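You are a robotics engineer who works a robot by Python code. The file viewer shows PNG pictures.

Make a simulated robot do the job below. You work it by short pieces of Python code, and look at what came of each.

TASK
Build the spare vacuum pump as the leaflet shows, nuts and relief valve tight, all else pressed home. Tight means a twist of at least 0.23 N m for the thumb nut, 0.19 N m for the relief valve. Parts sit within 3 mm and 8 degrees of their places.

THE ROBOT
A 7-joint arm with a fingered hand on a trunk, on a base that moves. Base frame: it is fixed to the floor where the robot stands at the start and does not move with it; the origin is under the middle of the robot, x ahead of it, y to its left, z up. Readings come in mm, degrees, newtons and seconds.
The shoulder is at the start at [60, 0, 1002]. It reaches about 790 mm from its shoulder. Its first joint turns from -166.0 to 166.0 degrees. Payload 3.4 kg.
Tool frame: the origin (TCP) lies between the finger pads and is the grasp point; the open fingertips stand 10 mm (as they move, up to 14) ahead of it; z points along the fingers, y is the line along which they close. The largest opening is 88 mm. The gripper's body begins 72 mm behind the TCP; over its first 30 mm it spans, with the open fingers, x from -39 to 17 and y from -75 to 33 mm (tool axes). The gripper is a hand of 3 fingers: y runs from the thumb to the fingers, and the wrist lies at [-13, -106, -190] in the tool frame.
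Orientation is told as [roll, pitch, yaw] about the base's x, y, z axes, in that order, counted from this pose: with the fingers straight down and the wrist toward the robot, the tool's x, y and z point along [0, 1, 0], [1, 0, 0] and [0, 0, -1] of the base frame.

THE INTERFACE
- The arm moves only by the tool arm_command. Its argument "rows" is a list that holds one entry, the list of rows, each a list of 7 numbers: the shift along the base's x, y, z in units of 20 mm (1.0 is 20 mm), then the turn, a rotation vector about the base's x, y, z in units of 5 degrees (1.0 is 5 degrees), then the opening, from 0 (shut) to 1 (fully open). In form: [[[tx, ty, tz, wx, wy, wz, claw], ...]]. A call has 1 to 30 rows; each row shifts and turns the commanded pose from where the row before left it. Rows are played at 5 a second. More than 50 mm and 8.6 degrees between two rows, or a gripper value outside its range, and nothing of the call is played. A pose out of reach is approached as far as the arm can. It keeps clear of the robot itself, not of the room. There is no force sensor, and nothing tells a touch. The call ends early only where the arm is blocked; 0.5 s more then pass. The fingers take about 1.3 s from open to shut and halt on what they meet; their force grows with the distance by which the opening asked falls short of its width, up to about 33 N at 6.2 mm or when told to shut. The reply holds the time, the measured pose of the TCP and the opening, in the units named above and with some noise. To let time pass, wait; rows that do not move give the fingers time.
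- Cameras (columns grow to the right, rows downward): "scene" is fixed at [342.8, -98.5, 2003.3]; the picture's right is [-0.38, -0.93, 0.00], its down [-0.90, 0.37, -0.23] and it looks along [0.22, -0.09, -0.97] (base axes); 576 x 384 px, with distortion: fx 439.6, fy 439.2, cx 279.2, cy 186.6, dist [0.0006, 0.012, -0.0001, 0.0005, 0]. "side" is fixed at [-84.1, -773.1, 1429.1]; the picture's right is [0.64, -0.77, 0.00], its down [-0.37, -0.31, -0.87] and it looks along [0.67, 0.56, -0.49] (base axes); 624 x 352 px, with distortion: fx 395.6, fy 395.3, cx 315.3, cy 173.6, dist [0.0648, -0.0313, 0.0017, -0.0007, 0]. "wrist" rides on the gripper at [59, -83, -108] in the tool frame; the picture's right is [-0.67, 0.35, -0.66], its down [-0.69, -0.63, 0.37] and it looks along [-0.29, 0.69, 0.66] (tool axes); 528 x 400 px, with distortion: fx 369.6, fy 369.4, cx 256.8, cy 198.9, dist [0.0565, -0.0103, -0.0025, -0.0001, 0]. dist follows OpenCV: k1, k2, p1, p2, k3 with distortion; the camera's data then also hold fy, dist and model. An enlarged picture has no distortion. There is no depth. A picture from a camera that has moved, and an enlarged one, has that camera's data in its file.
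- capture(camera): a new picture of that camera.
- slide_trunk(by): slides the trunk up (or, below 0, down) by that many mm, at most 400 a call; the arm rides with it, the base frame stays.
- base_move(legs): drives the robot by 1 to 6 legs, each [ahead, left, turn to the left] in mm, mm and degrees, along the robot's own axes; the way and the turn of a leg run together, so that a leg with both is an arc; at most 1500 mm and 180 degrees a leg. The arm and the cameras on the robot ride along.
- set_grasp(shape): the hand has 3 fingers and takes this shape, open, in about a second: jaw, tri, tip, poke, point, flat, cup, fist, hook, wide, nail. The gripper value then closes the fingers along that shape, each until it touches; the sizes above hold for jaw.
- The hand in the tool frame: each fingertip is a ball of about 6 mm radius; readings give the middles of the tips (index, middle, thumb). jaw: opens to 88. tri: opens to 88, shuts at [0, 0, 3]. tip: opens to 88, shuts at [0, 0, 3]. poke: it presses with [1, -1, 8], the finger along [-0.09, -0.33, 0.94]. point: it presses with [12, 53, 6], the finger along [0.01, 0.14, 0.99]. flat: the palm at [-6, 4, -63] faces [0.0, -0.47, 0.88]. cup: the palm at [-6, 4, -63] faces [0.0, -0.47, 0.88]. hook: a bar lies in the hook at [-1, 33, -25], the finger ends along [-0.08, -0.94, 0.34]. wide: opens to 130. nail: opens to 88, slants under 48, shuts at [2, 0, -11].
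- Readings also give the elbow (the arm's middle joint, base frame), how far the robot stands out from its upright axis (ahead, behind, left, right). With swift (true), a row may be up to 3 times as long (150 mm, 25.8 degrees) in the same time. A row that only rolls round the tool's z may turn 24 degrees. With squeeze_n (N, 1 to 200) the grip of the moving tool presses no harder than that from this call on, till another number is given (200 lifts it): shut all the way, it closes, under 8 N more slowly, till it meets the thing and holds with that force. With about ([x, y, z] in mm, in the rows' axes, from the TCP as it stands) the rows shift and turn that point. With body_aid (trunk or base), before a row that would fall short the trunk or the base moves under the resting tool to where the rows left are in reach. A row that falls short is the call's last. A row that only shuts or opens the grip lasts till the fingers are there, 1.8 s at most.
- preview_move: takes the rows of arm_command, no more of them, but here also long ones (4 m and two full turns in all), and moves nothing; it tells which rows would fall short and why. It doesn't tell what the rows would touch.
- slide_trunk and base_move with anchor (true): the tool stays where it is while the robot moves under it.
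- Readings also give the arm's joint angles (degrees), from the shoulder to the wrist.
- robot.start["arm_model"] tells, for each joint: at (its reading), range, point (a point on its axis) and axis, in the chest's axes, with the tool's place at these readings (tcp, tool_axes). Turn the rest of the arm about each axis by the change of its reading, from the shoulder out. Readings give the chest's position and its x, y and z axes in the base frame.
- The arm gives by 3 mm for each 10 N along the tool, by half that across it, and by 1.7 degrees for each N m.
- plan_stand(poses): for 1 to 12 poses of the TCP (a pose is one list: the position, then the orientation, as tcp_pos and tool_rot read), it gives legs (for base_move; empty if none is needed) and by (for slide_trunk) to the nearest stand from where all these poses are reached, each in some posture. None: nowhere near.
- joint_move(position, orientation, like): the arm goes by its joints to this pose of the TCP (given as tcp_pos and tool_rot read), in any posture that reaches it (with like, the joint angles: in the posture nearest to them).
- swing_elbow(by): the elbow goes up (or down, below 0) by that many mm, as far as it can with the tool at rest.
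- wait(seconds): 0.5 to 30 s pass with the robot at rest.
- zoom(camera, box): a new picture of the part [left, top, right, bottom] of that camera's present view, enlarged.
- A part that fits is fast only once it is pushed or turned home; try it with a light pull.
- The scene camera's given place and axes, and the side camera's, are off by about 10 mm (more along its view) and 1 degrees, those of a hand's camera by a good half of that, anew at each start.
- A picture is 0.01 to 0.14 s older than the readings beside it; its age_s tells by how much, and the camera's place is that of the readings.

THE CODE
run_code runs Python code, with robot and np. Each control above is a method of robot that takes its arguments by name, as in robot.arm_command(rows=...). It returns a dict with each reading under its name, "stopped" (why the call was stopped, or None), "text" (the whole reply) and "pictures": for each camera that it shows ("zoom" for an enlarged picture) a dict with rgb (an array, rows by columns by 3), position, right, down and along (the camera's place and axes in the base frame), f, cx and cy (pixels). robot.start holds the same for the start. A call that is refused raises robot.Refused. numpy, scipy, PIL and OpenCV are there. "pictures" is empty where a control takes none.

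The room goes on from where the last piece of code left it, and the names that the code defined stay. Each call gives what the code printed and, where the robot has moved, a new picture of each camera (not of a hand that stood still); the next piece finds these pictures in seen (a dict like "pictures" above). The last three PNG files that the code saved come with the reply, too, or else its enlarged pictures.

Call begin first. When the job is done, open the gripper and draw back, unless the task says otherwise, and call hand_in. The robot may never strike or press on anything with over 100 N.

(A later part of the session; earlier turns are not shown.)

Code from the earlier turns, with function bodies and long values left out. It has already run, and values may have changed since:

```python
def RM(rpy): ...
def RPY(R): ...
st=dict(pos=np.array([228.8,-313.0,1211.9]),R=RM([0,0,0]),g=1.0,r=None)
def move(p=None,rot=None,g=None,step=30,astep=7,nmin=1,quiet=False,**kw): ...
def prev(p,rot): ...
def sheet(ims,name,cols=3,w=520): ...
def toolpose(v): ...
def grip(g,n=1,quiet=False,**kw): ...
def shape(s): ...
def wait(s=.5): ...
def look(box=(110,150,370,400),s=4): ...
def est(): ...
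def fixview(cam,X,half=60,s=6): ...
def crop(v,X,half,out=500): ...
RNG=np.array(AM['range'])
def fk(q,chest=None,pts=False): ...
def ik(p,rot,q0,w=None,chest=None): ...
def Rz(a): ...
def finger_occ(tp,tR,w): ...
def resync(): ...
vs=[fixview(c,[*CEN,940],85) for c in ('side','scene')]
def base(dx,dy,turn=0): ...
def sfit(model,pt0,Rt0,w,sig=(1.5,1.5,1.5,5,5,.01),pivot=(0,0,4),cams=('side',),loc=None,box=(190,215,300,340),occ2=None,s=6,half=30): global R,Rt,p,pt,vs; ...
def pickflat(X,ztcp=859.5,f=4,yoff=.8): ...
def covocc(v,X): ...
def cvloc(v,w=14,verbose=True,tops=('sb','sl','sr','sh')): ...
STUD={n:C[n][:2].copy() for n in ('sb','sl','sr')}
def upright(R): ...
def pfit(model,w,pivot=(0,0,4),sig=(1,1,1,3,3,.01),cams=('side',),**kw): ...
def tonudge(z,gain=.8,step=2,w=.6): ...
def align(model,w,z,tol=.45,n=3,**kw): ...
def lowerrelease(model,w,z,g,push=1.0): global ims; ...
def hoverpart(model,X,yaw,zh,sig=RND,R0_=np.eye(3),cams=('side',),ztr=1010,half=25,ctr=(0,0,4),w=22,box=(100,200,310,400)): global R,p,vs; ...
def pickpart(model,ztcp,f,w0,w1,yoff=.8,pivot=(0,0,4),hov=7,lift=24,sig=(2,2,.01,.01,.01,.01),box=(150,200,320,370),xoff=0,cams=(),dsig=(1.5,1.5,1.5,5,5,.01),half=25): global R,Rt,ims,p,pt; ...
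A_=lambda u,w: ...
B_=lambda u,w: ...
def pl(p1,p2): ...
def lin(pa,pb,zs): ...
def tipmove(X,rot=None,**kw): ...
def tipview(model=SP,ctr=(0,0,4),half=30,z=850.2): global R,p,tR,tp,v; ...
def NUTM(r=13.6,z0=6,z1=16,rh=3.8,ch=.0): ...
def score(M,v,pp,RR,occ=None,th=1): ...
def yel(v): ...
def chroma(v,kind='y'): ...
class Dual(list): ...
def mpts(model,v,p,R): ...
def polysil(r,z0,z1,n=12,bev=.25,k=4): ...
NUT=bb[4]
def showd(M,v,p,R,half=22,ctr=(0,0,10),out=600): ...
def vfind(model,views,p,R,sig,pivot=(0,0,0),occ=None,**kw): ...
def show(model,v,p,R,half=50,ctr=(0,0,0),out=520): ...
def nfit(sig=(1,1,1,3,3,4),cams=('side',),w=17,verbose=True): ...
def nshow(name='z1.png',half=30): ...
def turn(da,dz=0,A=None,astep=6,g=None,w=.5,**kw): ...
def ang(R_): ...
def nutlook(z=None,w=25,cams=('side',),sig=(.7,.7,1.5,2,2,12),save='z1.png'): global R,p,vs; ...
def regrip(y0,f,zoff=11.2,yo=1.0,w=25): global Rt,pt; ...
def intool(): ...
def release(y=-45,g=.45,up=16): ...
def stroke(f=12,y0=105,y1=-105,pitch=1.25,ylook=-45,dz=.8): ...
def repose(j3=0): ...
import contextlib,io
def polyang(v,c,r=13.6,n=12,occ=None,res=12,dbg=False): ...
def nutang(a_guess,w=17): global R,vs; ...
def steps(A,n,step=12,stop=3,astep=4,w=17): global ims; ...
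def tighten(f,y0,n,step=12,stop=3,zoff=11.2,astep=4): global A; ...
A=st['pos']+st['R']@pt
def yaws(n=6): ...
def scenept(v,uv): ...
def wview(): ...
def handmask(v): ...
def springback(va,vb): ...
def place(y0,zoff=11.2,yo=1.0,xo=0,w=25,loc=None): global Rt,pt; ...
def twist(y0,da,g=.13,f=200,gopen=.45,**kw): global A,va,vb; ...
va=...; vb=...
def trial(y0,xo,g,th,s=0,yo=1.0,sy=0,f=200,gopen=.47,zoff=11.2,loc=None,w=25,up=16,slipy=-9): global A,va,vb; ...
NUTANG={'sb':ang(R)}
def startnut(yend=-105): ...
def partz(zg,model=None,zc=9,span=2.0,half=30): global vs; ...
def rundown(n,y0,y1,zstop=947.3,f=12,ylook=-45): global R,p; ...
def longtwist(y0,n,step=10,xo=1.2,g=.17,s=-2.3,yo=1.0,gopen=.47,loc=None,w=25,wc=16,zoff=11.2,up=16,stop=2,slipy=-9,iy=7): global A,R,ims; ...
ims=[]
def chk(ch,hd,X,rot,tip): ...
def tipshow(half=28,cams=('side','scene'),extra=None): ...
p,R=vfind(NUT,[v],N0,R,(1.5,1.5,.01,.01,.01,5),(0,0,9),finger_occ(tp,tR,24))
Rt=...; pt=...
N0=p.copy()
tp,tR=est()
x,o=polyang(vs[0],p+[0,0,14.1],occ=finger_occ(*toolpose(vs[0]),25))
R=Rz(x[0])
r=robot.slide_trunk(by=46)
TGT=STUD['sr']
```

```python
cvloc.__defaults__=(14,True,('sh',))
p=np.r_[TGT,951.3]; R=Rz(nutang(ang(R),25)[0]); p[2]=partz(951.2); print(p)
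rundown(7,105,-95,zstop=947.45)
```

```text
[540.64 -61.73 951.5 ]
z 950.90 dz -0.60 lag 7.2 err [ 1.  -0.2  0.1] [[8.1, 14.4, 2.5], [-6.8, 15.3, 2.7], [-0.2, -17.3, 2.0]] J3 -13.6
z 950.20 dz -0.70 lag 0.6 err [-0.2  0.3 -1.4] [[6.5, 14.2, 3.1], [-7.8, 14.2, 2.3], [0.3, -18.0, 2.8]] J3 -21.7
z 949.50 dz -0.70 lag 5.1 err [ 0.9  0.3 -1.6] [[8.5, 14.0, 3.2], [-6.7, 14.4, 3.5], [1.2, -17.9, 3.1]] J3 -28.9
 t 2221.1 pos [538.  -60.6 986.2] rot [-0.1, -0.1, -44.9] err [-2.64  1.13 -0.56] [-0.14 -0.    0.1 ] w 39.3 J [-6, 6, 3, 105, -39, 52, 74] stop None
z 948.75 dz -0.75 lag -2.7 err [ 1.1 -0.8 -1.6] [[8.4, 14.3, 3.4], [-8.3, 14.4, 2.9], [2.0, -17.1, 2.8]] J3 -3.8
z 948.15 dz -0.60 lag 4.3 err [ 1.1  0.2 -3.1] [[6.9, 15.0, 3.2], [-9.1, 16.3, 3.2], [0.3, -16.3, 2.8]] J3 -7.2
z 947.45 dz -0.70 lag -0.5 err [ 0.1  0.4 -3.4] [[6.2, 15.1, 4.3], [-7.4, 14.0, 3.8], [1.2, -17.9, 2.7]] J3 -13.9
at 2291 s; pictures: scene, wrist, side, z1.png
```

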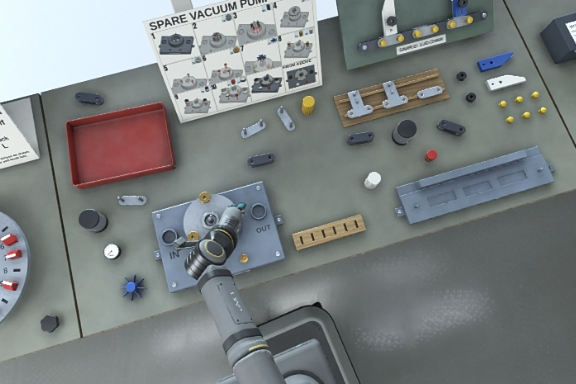

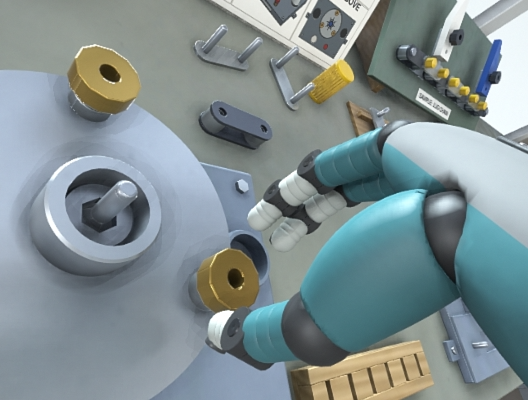

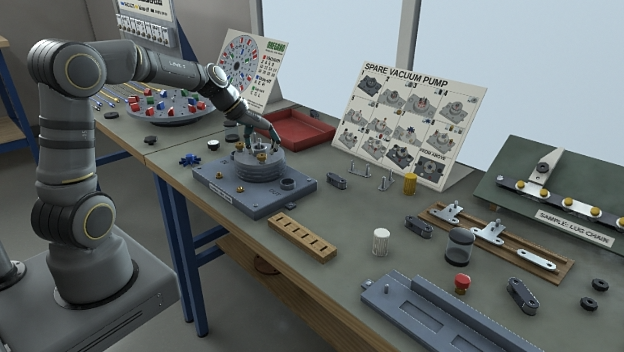

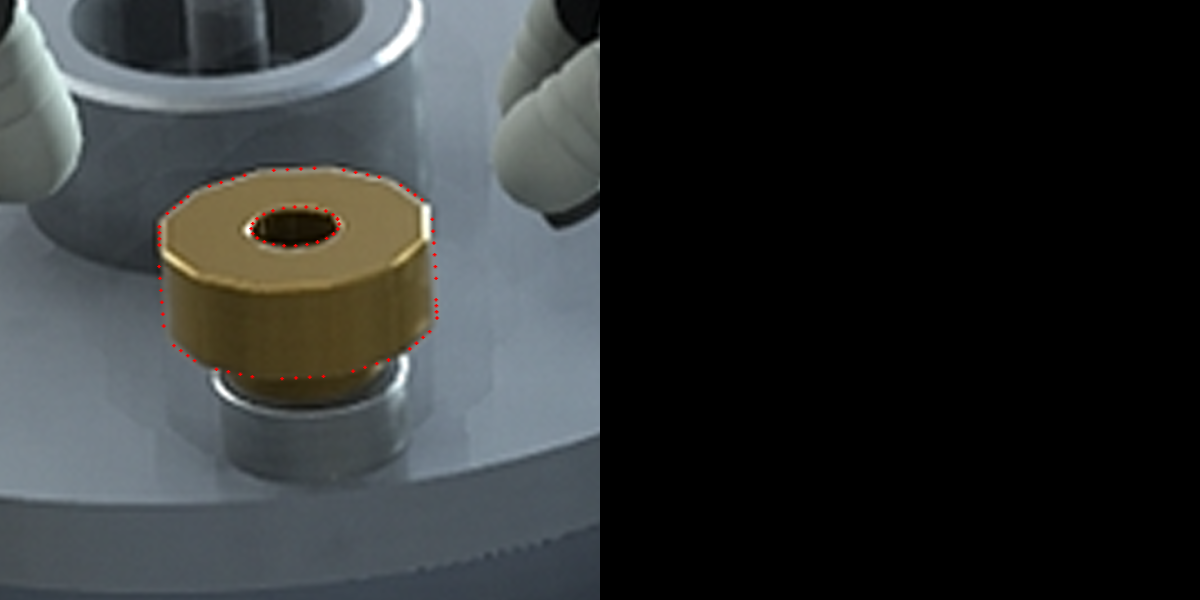

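```python
tot=longtwist(105,16,12,zoff=11.7); p[2]=946.8
move(None,[0,0,-45],astep=8.5,quiet=True); wait(.5); print(partz(946.9,span=1.2))
```

```text
0/-3(-0.80,3.7) -12/-10(-0.65,3.8) -23/-21(-0.27,4.0) -36/-34(-0.55,3.8) -48/-48(-0.38,3.9) -60/-60(-0.56,3.4) -72/-68(-0.38,4.3) -84/-81(-0.45,4.2) -96/-93(-0.39,4.2) -107/-107(-0.27,3.9) -120/-120(-0.45,4.2) -132/-130(-0.49,4.2) -143/-138(0.02,6.0) [[8.1, 13.8], [-7.2, 17.1], [-0.3, -15.9]]
   spring-back shift [-1.85 -7.01  0.16] turn [-0.27  0.1  -0.6 ] n 268 med 0.65 => twist 0.35 Nm
total -139.6 now -317.5 mean yawerr -0.40
946.9
at 2330 s; pictures: scene, wrist, side, z2.png
```

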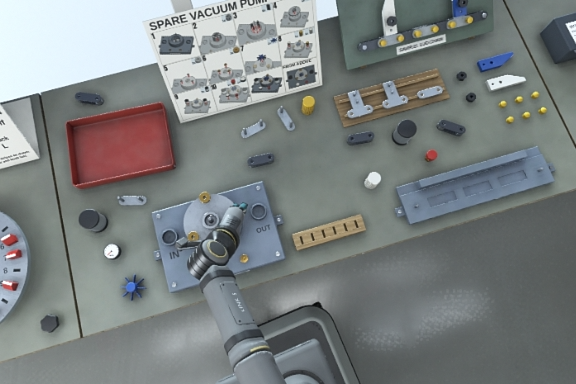

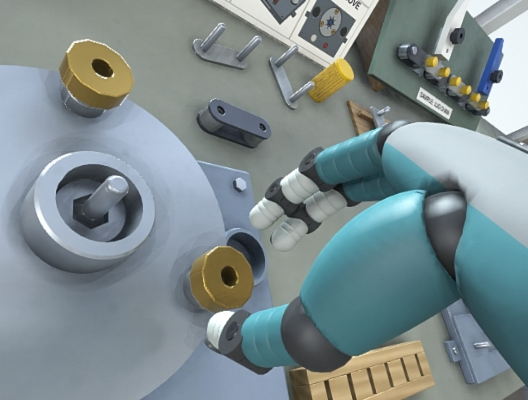

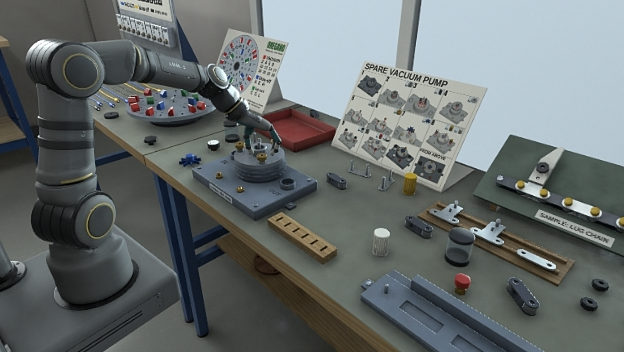

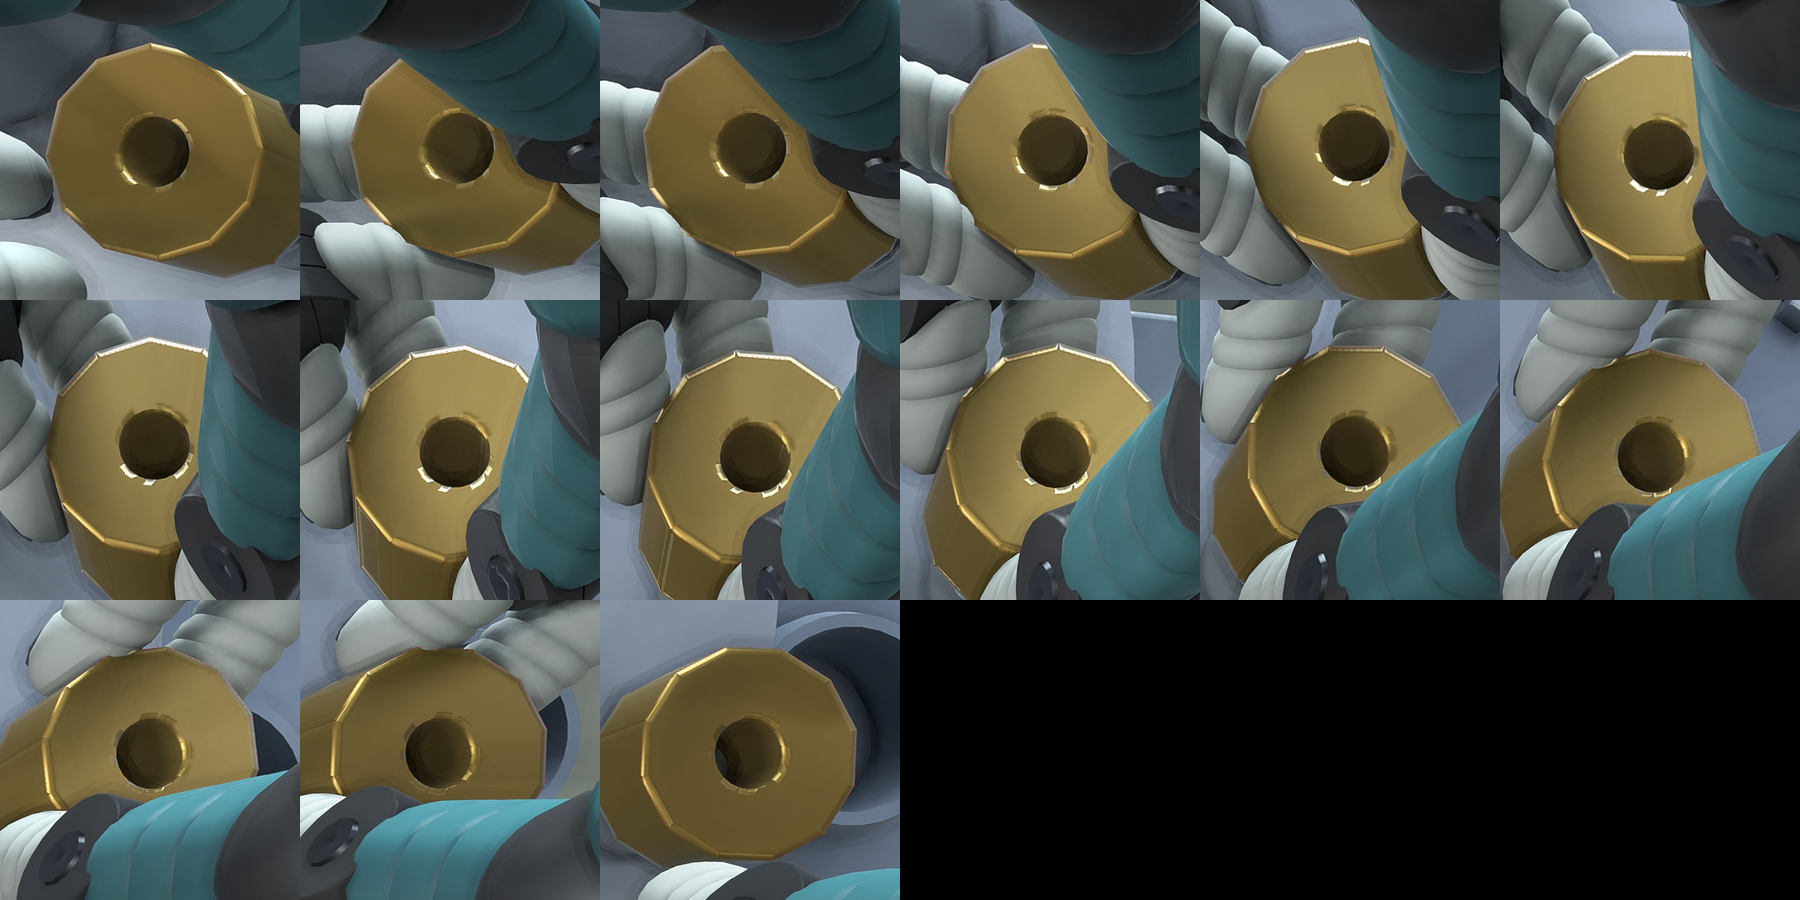

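```python
for k in range(3):
    d_=longtwist(10,9,10,xo=.8,s=-1.8,zoff=12.2,stop=3); tot+=d_; print('TOT',tot)
    if d_>-4: break
```

```text
0/-1(-0.60,0.7) -10/-10(-0.58,0.1) -20/-18(-0.42,0.8) -30/-28(-0.57,0.8) -40/-37(-0.58,0.4) -50/-49(-0.43,-0.0) -60/-55(-0.37,1.0) -70/-65(-0.48,0.2) -79/-73(-0.23,-0.1) -89/-80(-0.20,-0.4) [[7.8, 16.6], [-8.4, 14.3], [2.0, -15.9]]
   spring-back shift [ 0.48 -0.73 -0.27] turn [ 0.01  0.04 -0.24] n 276 med 0.37 => twist 0.14 Nm
total -79.6 now -37.1 mean yawerr -0.43
TOT -219.10420114519889
 t 2366.2 pos [536.8 -62.6 986. ] rot [0.1, 0.1, -79.9] err [-2.31 -0.25  0.19] [ 0.12 -0.08  0.1 ] w 40.9 J [-10, 18, 3, 90, -39, 77, 103] stop None
0/-0(0.20,2.5) -10/-2(0.33,1.7) -20/-12(0.45,1.1) -29/-23(0.53,2.7) -40/-30(0.34,2.6) -50/-36(0.47,1.7) [[6.4, 12.3], [-7.6, 13.3], [6.6, 7.2]]
SLIP
total -37.1 now -74.0 mean yawerr 0.42
TOT -256.17675759894047
0/0(0.07,2.6) -10/-1(0.24,3.0) -20/-1(0.31,1.0) -30/0(0.34,0.2) [[8.3, 16.2], [-7.9, 13.4], [-1.6, -15.6]]
   spring-back shift [1.45 1.49 0.15] turn [ 0.02 -0.03 -0.33] n 364 med 0.19 => twist 0.19 Nm
total 0.3 now -74.0 mean yawerr 0.30
TOT -255.83326113325157
at 2415 s; pictures: scene, wrist, side, z2.png
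```

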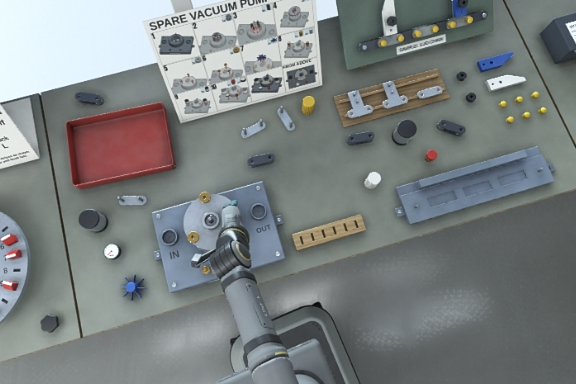

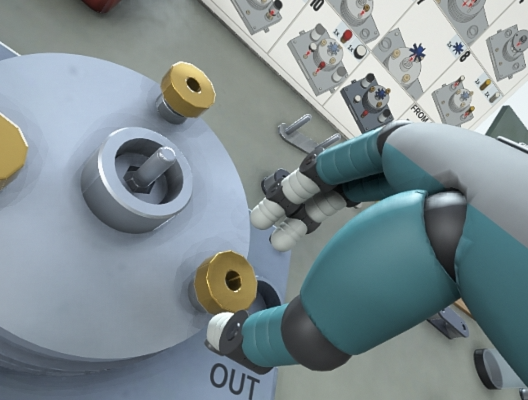

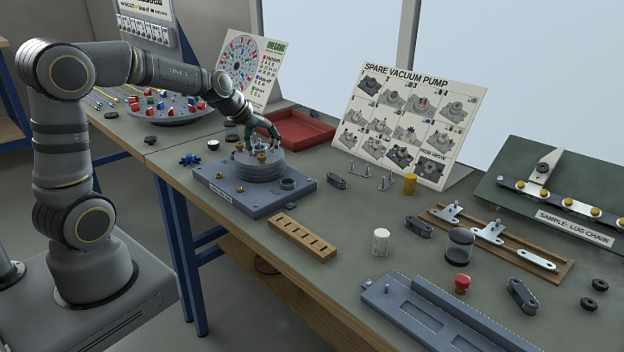

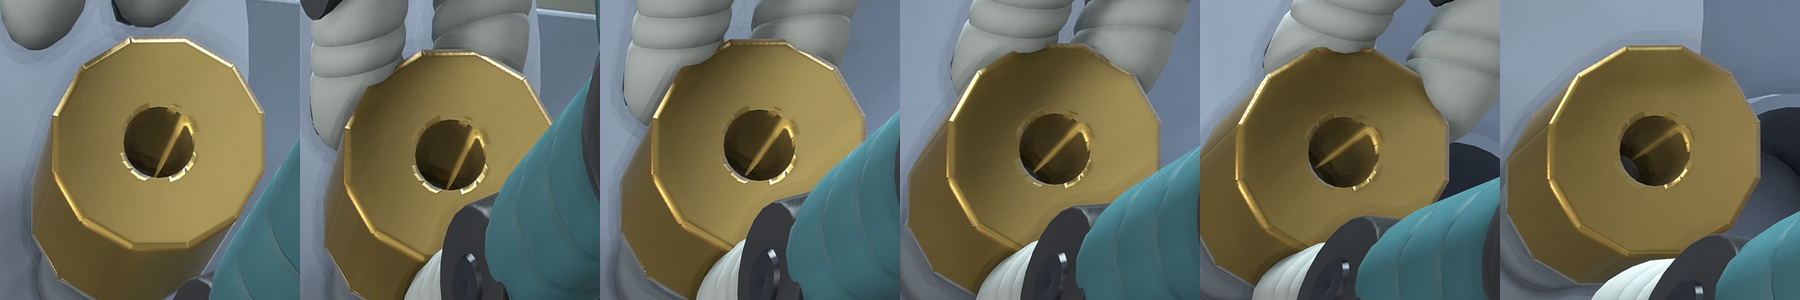

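```python
move([*TGT,1000],[0,0,-30],step=10,quiet=True); shape('jaw'); grip(.47); wait(.5); print(partz(946.9,span=1.2))
move([*TGT,975],step=10,quiet=True)
ims=[]
for args in [(-20,2,.17,12,0),(-20,2,.17,22,0),(-20,2.5,.14,14,0),(-20,2,.20,22,0)]:
    t_,d_,im=trial(*args,zoff=11.7); ims.append(im); tot+=d_
print(tot); sheet(ims,'z2.png',4,400)
```

```text
jaw 82.2 [[5.1, 45.7, 3.3], [-8.7, 49.6, 2.9], [0.1, -49.6, 1.1]]
grip 0.47 w 40.8 [[4.4, 27.0, 3.1], [-9.3, 27.0, 2.9], [-0.1, -26.1, 1.0]]
946.75
y-20 xo2.0 g0.17 th12 s0.0 | c0 [-2.1 -0.7] phase 6 F [-13.   6.] TAU 0.24 nut -74.3 (-0.3)  [[5.1, 13.8], [-9.2, 16.5], [-1.8, -16.7]]
y-20 xo2.0 g0.17 th22 s0.0 | c0 [-1.6 -1.2] phase 6 F [0. 0.] TAU nan nut -74.6 (-0.5) SLIP [[4.9, 11.6], [-9.9, 14.4], [9.8, -7.1]]
y-20 xo2.5 g0.14 th14 s0.0 | c0 [-2.4 -0.1] phase 6 F [0. 0.] TAU nan nut -74.6 (-0.2) SLIP [[5.7, 10.2], [-10.0, 15.0], [8.8, 0.2]]
y-20 xo2.0 g0.20 th22 s0.0 | c0 [-2.2 -1. ] phase 6 F [7. 4.] TAU 0.05 nut -75.4 (-1.2)  [[4.0, 15.6], [-8.5, 13.3], [-2.3, -16.5]]
-258.00843691386274
at 2481 s; pictures: scene, wrist, side, z2.png
```

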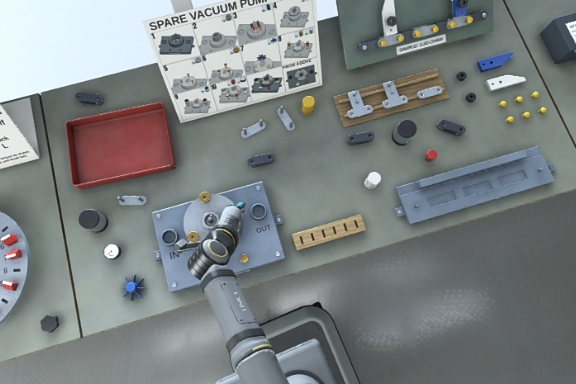

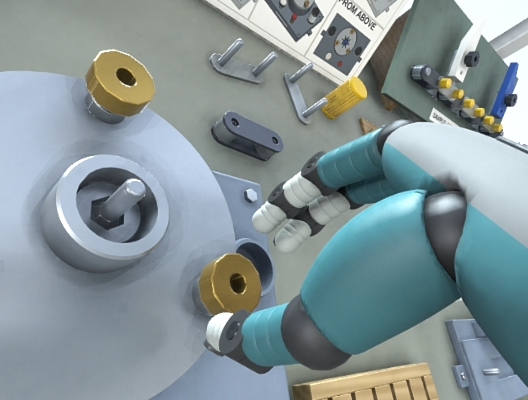

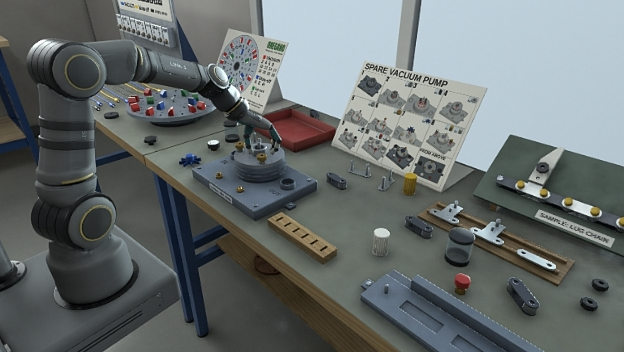

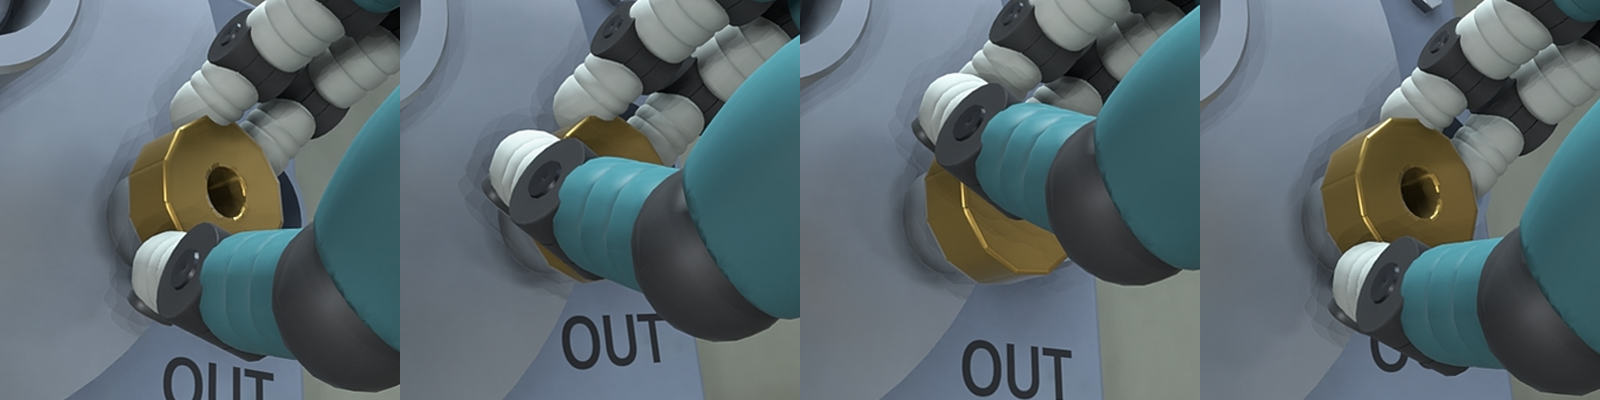

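```python
move([*TGT,1000],[0,0,-30],step=10,quiet=True); shape('tip'); grip(.47); wait(.5)
d=fixview('side',st['pos']+[0,0,25],60)
move([*TGT,975],step=10,quiet=True)
ims=[d['rgb']]
for args in [(-20,0,.24,12,0),(-20,0,.20,12,0),(-20,1,.22,20,0)]:
    t_,d_,im=trial(*args,zoff=11.7,yo=0); ims.append(im); tot+=d_
print(tot); sheet(ims,'z2.png',4,450)
```

```text
tip 78.4 [[-0.1, 48.9, 1.5], [-7.5, -2.7, -36.8], [0.1, -49.5, 1.4]]
grip 0.47 w 38.0 [[-0.4, 27.0, 4.1], [-7.2, -3.3, -39.9], [0.1, -27.1, 3.3]]
y-20 xo0.0 g0.24 th12 s0.0 | c0 [ 0.3 -0.1] phase 6 F [ 1. -4.] TAU 0.02 nut -74.3 (0.1)  [[0.1, 16.7], [-6.8, -3.3], [0.0, -17.2]]
y-20 xo0.0 g0.20 th12 s0.0 | c0 [ 0.2 -0. ] phase 6 F [-1. -3.] TAU 0.06 nut -74.8 (-0.4)  [[2.6, 15.0], [-7.3, -2.1], [-0.6, -16.8]]
y-20 xo1.0 g0.22 th20 s0.0 | c0 [-1.1  0.4] phase 6 F [-8. -1.] TAU 0.18 nut -75.3 (-0.9)  [[0.8, 16.3], [-7.1, -1.5], [-0.1, -17.4]]
-259.17489480589927
at 2527 s; pictures: scene, wrist, side, z2.png
```

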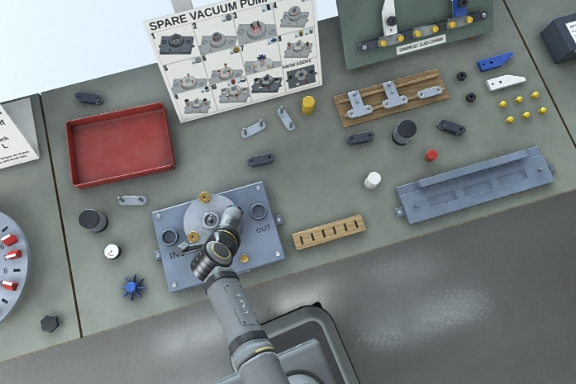

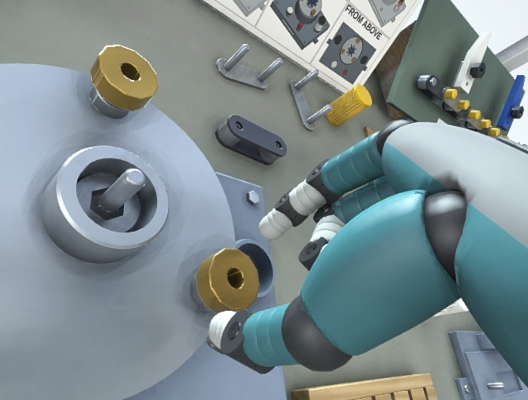

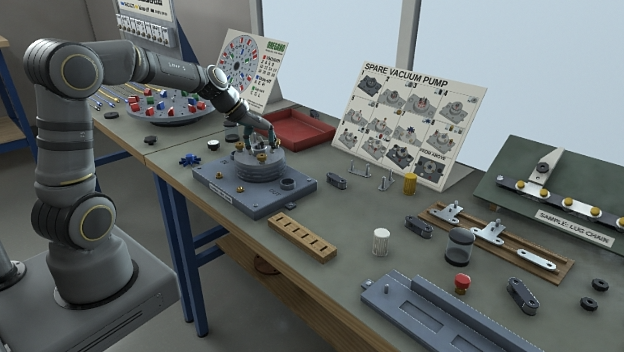

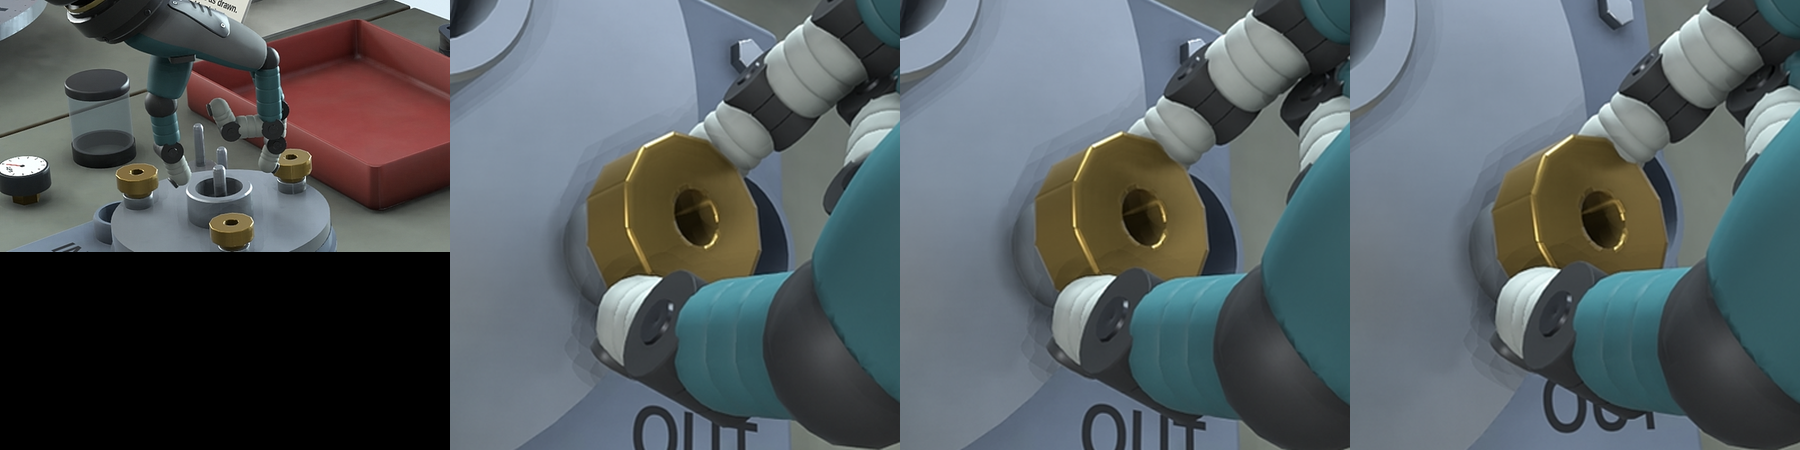

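```python
move([*TGT,1020],step=15,quiet=True); repose(0)
Rr=Rz(10)@RM([65,0,0]); ctip=np.array([0,0,2.5])
print(prev(np.r_[TGT,1010],Rr)[:300])
move([*TGT,1020],Rz(10)@RM([35,0,0]),step=15); move([*TGT,1005],Rr,step=15); grip(.45); wait()
v=wview(); tp,tR=toolpose(v); cvloc(v,25)
x,o=polyang(v,np.r_[TGT,p[2]+14.1],occ=None); print(x)
sheet([v,fixview('side',st['pos']+[0,-30,0],110),o],'z1.png',3,600)
```

```text
t 2532.2 pos [ 542.3  -61.  1027.3] rot [-0.6, 0.2, -40.1] err [ 1.66  0.73 -0.7 ] [-0.33  0.54 -0.1 ] w 40.8 J [-16, 4, -9, 100, -32, 54, 61] stop None
every row is in reach
fingertips at the last pose, as now bent (base frame): [[568.0, -53.0, 1008.0], [546.0, -100.0, 1021.0], [515.0, -64.0, 1009.0]]
 t 2535.8 pos [ 541.1  -61.3 1018.7] rot [34.7, 0.0, 10.0] err [ 0.46  0.43 -1.3 ] [-0.3  -0.05 -0.  ] w 40.8 J [5, 13, -19, 99, 58, 63, -47] stop None
 t 2537.3 pos [ 541.1  -61.7 1003.8] rot [64.6, -0.1, 10.1] err [ 0.46  0.03 -1.2 ] [-0.38 -0.17  0.1 ] w 40.8 J [16, 28, -15, 97, 79, 83, -49] stop None
grip 0.45 w 39.1 [[0.2, 26.6, 4.4], [-6.8, -2.8, -39.3], [-0.1, -25.9, 2.2]]
locate [ 0.57  0.41  0.6   0.08 -0.06 -0.01] inl 22 / 23
[ 9.58  0.08  1.38 14.02]
at 2538 s; pictures: scene, wrist, side, z1.png
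```

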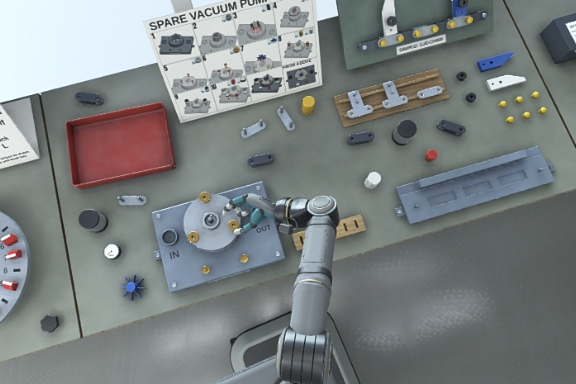

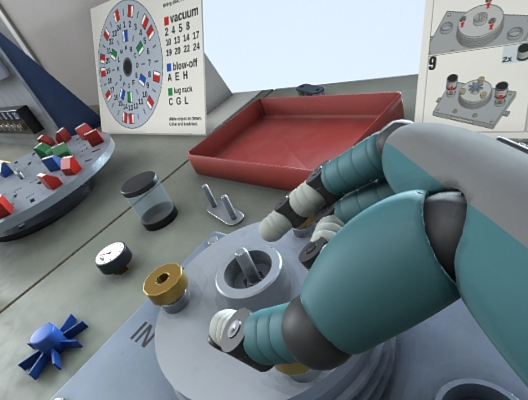

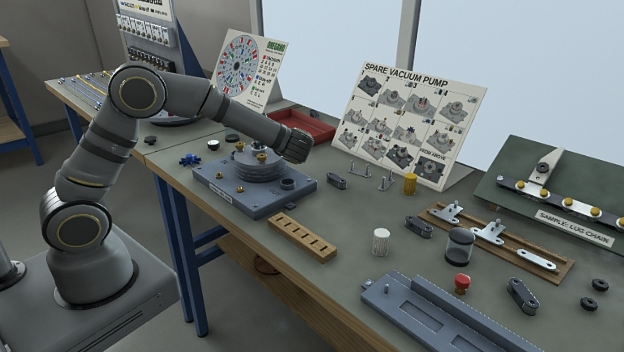

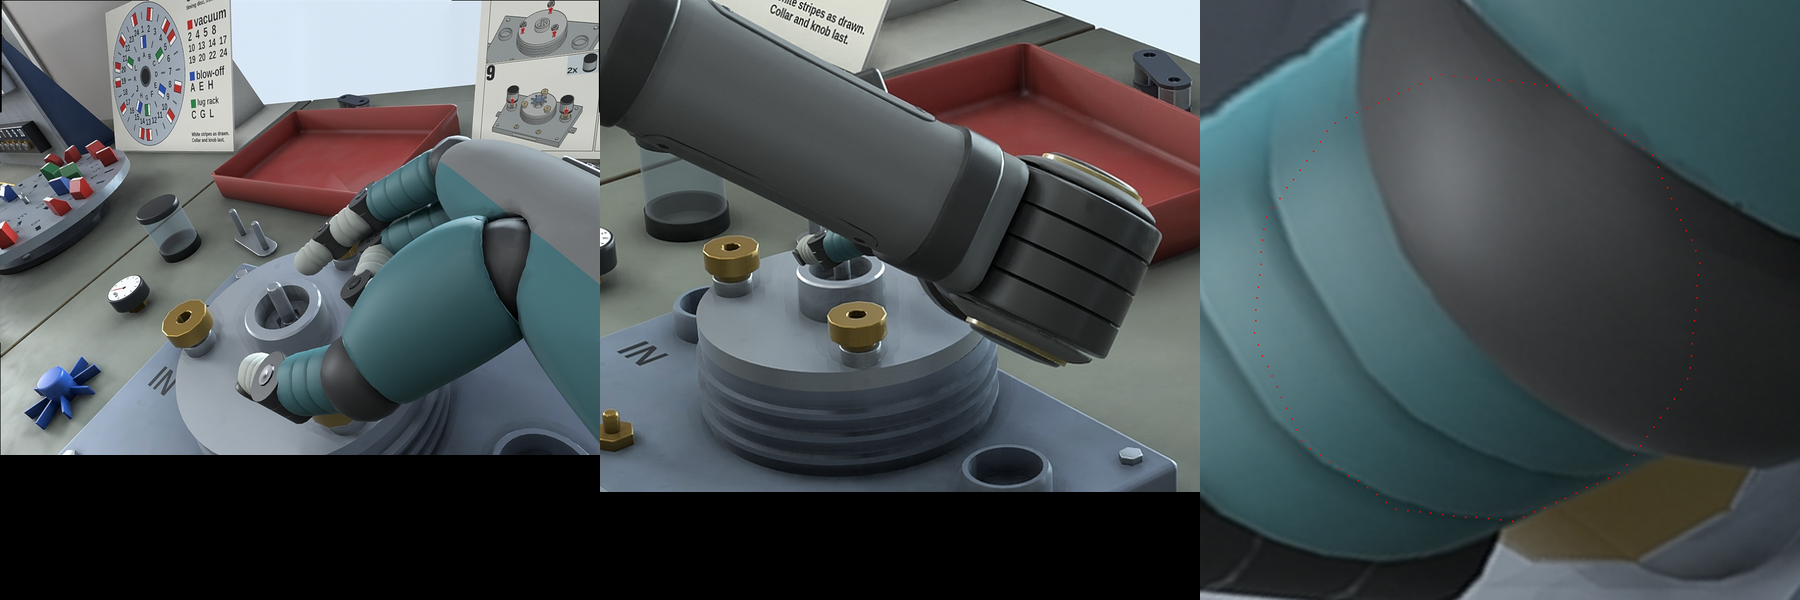

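```python
def rplace(y0,roll,zmid,ct=(0,0,2.5),loc=None,up=22,w=25):
    global pt,Rt
    R0_=Rz(y0)@RM([roll,0,0]); P=np.r_[TGT,zmid]-R0_@np.array(ct,float); loc=loc or (lambda v:cvloc(v,w,verbose=False))
    move([*P[:2],max(st['pos'][2],P[2]+up)],R0_,step=12,quiet=True); move(P+[0,0,up],step=10,quiet=True); wait(.5)
    for i,zz in enumerate((11,0,0,0)):
        v=look((100,170,370,400),3); loc(v); tp,tR=toolpose(v); e=P+[0,0,zz]-tp
        if np.linalg.norm(e[:2])>4.5: raise RuntimeError('off %s'%e)
        if i>=2 and np.linalg.norm(e)<.8: break
        move(st['pos']+e*([.85,.85,1] if i<2 else .6),step=4,quiet=True); wait(.6)
    else: v=look((100,170,370,400),3); loc(v); tp,tR=toolpose(v)
    pt=tR.T@(np.r_[TGT,zmid]-tp); return pt
def rtrial(y0,roll,th,f=25,g=0,ct=(0,0,2.5),zc=9.3,gopen=.45,loc=None,up=22,w=25,nst=1):
    global A,va,vb,ims
    with contextlib.redirect_stdout(io.StringIO()):
        c0=rplace(y0,roll,p[2]+zc,ct,loc,up,w).copy(); a0,h,x,o0,tp=nutang(ang(R),w); A=st['pos']+st['R']@pt; i0=crop(vs[0],np.r_[TGT,p[2]+zc],35,400)
        grip(g,squeeze_n=f); wait(.5); t0=st['r']['fingertips']; L=[]; a=a0
        for i in range(nst):
            turn(-th,0,A,astep=2.5); t1=st['r']['fingertips']
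            if nst>1: a=nutang(a-th/2,17)[0]; L.append(round(a-a0,1))
            if t1[2][1]>-9 or t1[0][1]<9: break
        va=wview(); grip(gopen,quiet=True); wait(.5); vb=wview(); sb=springback(va,vb)
        a1,h,x,o1,tp=nutang(a-(th/2 if nst==1 else 0),w); tR=toolpose(vs[0])[1]
        F=tR@((tR.T@sb[:3])*[6.7,6.7,3.3]); d=tp-sb[:3]-np.r_[TGT+x[:2],0]; tau=-(sb[5]/1.7+(d[0]*F[1]-d[1]*F[0])/1000)
        move(st['pos']+[0,0,up],step=6,quiet=True); wait(.5)
    print('y%d r%d th%d f%d g%.2f | c0'%(y0,roll,th,f,g),c0.round(1),'F',F.round(0),'TAU %.2f nut %.1f (%.1f)'%(tau,a1,a1-a0),L,'\n     ',t0[::2],t1[::2])
    ims=[i0,crop(va,np.r_[TGT,p[2]+zc],35,400),o0,o1]; sheet(ims,'z2.png',4,400); return tau,a1-a0
R=Rz(-75.3)
t_,d_=rtrial(10,65,12); tot+=d_
```

```text
y10 r65 th12 f25 g0.00 | c0 [0.3 0.1 2.1] F [ 2. -4. -1.] TAU 0.37 nut -75.8 (-0.1) [] 
      [[-0.7, 16.5, 2.9], [-0.4, -15.1, 2.3]] [[1.6, 17.5, 3.2], [-1.0, -14.6, 1.8]]
at 2554 s; pictures: scene, wrist, side, z2.png
```

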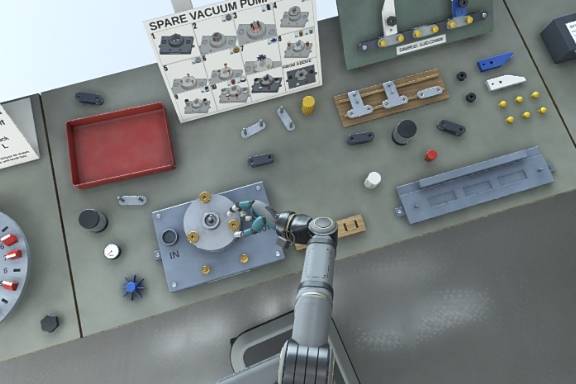

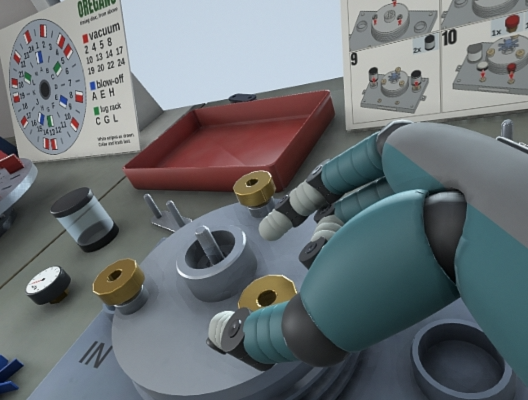

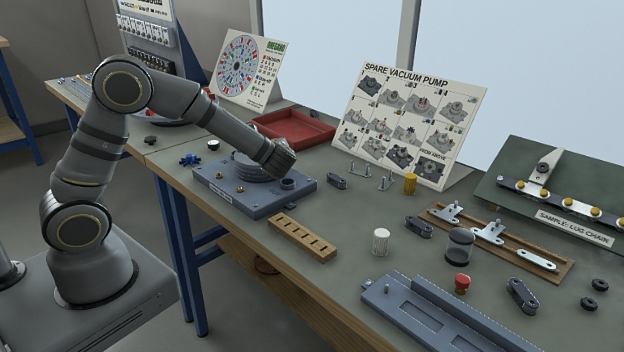

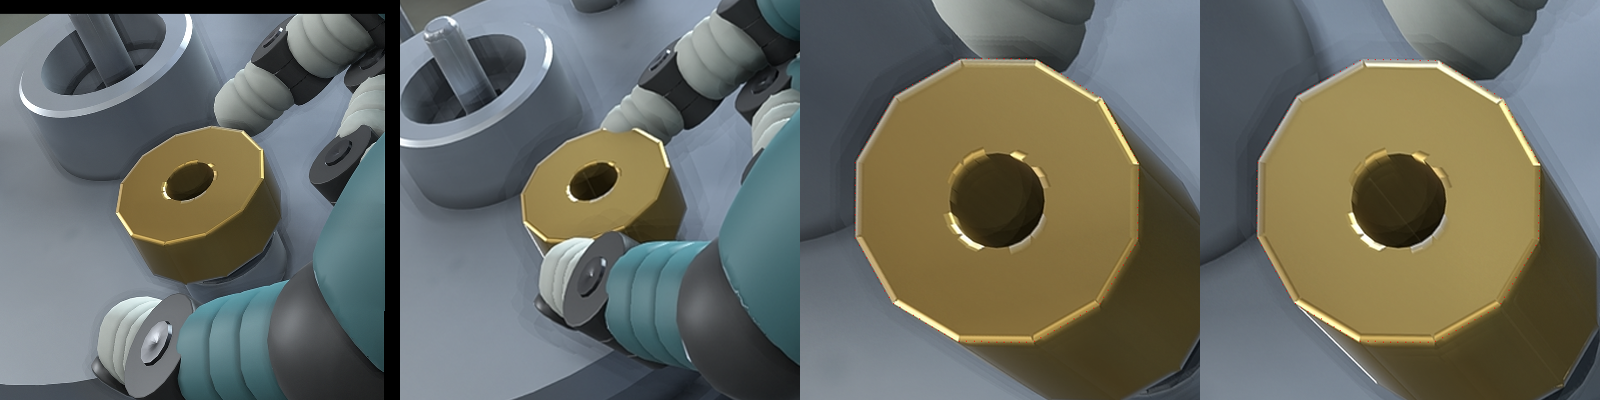

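```python
import inspect
print(STUD, NUTANG, st['pos'], RPY(st['R']))
```

```text
{'sb': array([632.59, -20.82]), 'sl': array([551.15,  38.4 ]), 'sr': array([540.64, -61.73])} {'sb': np.float64(138.3875885507905), 'sl': np.float64(-91.94353377004626)} [538.82 -65.28 979.78] [65.  0. -2.]
at 2554 s; pictures: none, as the robot has not moved
```

```python
print(RNG.tolist())
def chk2(ch,X,R_,tip=(0,0,2.5),q0=None):
    c=(np.array(ch,float),Rz(0)); P=np.array(X)-R_@np.array(tip,float)
    q,e=ik(P,R_,np.array(q0 if q0 is not None else st['r']['joint angles'],float),chest=c); Q=fk(q,c,pts=True)[2]
    return q.round().astype(int).tolist(),round(e,1),'elbow',Q[3].round(),'wr',(P+R_@[-13,-106,-190]).round(),'cam',(P+R_@[59,-83,-108]).round()
for y0,ro in [(-10,-65),(10,-65),(-80,65),(-90,65),(-106,65),(-90,55)]:
    print('sl',y0,ro,chk2([35,-49,1002],[*STUD['sl'],956],Rz(y0)@RM([ro,0,0])))
for ch in ([35,-49,1002],[93,-49,1002]):
  for y0,ro in [(30,65),(15,65),(40,65),(-30,-65)]:
    print('sb',ch,y0,ro,chk2(ch,[*STUD['sb'],956],Rz(y0)@RM([ro,0,0])))
```

```text
[[-164.0, 164.0], [-84.0, 118.0], [-147.0, 147.0], [2.0, 147.0], [-164.0, 164.0], [-115.0, 115.0], [-172.0, 172.0]]
sl -10 -65 ([-46, 39, -15, 84, 117, -79, -134], np.float64(0.0), 'elbow', array([ 233.,   82., 1184.]), 'wr', array([ 476.,  223., 1049.]), 'cam', array([491., 176., 949.]))
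sl 10 -65 ([-49, 25, -15, 106, 102, -63, -128], np.float64(0.0), 'elbow', array([ 196.,   52., 1223.]), 'wr', array([ 417.,  186., 1049.]), 'cam', array([448., 147., 949.]))
sl -80 65 ([74, -63, 93, 130, 164, -9, -16], np.float64(0.0), 'elbow', array([  66.,  185., 1119.]), 'wr', array([ 356.,  112., 1026.]), 'cam', array([ 463.,  107., 1056.]))
sl -90 65 ([-49, 18, -15, 122, 95, -62, 31], np.float64(0.0), 'elbow', array([ 176.,   29., 1240.]), 'wr', array([ 371.,  144., 1026.]), 'cam', array([ 476.,  121., 1056.]))
sl -106 65 ([-50, 27, -15, 108, 111, -74, 26], np.float64(0.0), 'elbow', array([ 198.,   60., 1218.]), 'wr', array([ 407.,  190., 1026.]), 'cam', array([ 502.,  139., 1056.]))
sl -90 55 ([-47, 15, -15, 119, 105, -59, 13], np.float64(0.0), 'elbow', array([ 171.,   19., 1245.]), 'wr', array([ 386.,  144., 1056.]), 'cam', array([ 494.,  121., 1068.]))
sb [35, -49, 1002] 30 65 ([14, 69, -15, 35, 82, 97, -33], np.float64(0.0), 'elbow', array([ 341., -118., 1065.]), 'wr', array([ 631., -230., 1026.]), 'cam', array([ 598., -127., 1056.]))
sb [35, -49, 1002] 15 65 ([11, 51, -15, 68, 85, 82, -42], np.float64(0.0), 'elbow', array([ 313.,  -99., 1141.]), 'wr', array([ 577., -222., 1026.]), 'cam', array([ 572., -115., 1056.]))
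sb [35, -49, 1002] 40 65 ([16, 80, -14, 14, 82, 105, -26], np.float64(19.2), 'elbow', array([ 346., -128., 1013.]), 'wr', array([ 667., -227., 1026.]), 'cam', array([ 617., -132., 1056.]))
sb [35, -49, 1002] -30 -65 ([-25, 78, -15, 14, -54, 100, 21], np.float64(2.5), 'elbow', array([ 336.,   54., 1023.]), 'wr', array([ 625.,  179., 1049.]), 'cam', array([623., 129., 949.]))
sb [93, -49, 1002] 30 65 ([12, 51, -15, 69, 77, 95, -48], np.float64(0.0), 'elbow', array([ 370., -103., 1142.]), 'wr', array([ 631., -230., 1026.]), 'cam', array([ 598., -127., 1056.]))
sb [93, -49, 1002] 15 65 ([11, 39, -15, 89, 83, 82, -52], np.float64(0.0), 'elbow', array([ 339.,  -94., 1183.]), 'wr', array([ 577., -222., 1026.]), 'cam', array([ 572., -115., 1056.]))
sb [93, -49, 1002] 40 65 ([12, 60, -15, 52, 76, 105, -44], np.float64(0.0), 'elbow', array([ 389., -108., 1104.]), 'wr', array([ 667., -227., 1026.]), 'cam', array([ 617., -132., 1056.]))
sb [93, -49, 1002] -30 -65 ([-34, 52, -15, 62, -55, 91, 40], np.float64(0.0), 'elbow', array([ 346.,   70., 1136.]), 'wr', array([ 625.,  179., 1049.]), 'cam', array([623., 129., 949.]))
at 2554 s; pictures: none, as the robot has not moved
```

```python
move([*st['pos'][:2],1020],step=15,quiet=True)
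TGT=STUD['sb']; p=np.r_[TGT,946.8]; R=Rz(NUTANG['sb'])
move([*TGT,1020],Rz(22)@RM([65,0,0]),step=20); wait(.5)
move([*TGT,985],step=10); wait(.5); print(st['r']['elbow'] if 'elbow' in st['r'] else st['r'].keys())
v=look((100,170,370,400),3); cvloc(v,25); print(toolpose(v)[0])
sheet([show(NUT,v,p,R,60,(0,0,8),600),fixview('side',[*TGT,970],90,4)['rgb']],'z1.png',2,600)
```

```text
t 2556.7 pos [ 633.   -22.4 1020.5] rot [64.7, -0.1, 22.0] err [ 0.41 -1.58  0.5 ] [-0.24 -0.21 -0.  ] w 39.7 J [14, 52, -11, 53, 78, 90, -31] stop None
 t 2558.6 pos [632.9 -20.1 983.9] rot [64.8, 0.0, 21.9] err [ 0.31  0.72 -1.1 ] [-0.19 -0.07 -0.1 ] w 39.7 J [14, 54, -10, 56, 78, 88, -36] stop None
[316.7, -112.3, 1127.0]
locate [ 1.27  0.46  0.63  0.06 -0.11 -0.06] inl 21 / 21
[634.02 -19.45 984.82]
at 2559 s; pictures: scene, wrist, side, z1.png
```

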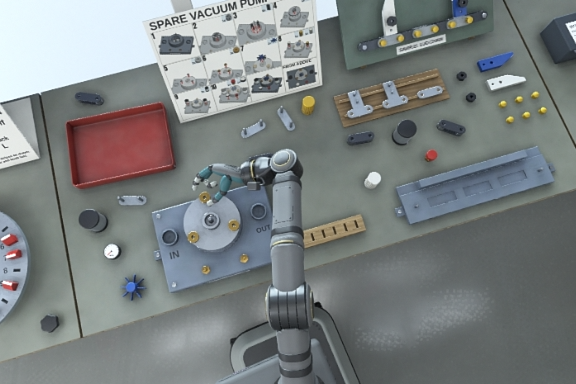

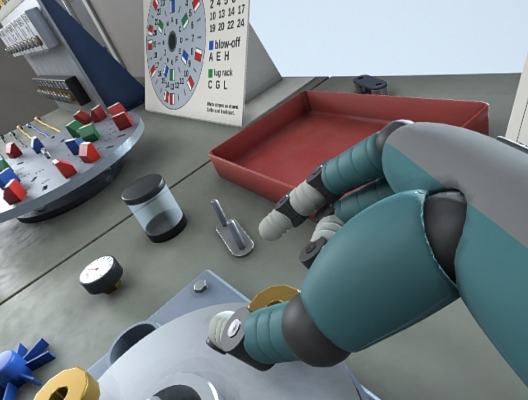

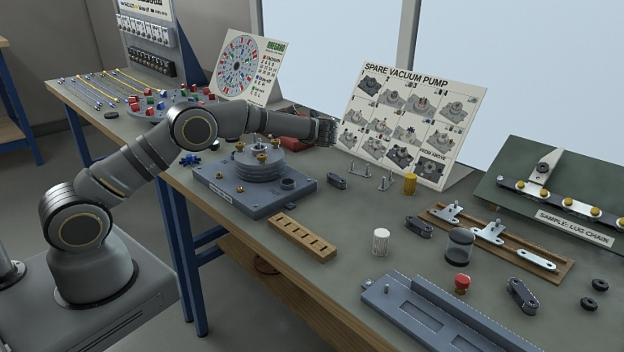

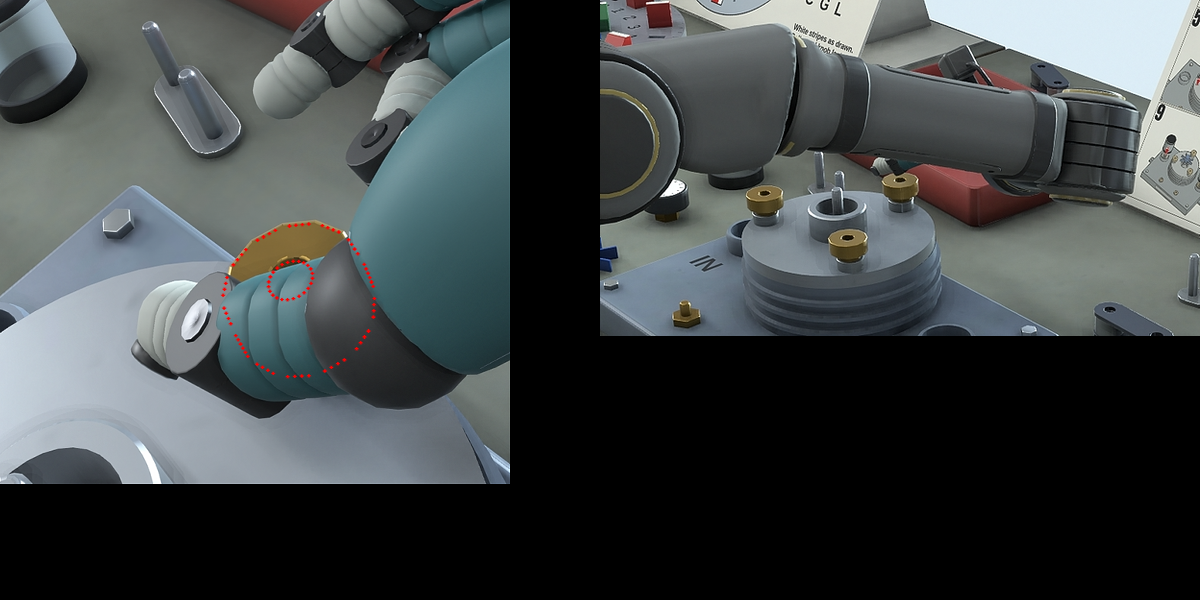

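```python
rtrial(22,65,12)
```

```text
y22 r65 th12 f25 g0.00 | c0 [ 0.4 -0.3  2.5] F [ 2. -0. -2.] TAU 0.22 nut 136.2 (-1.7) [] 
      [[-0.1, 15.9, 2.7], [0.2, -14.6, 2.5]] [[0.4, 16.5, 4.3], [-2.3, -15.1, 2.5]]
at 2574 s; pictures: scene, wrist, side, z2.png
```

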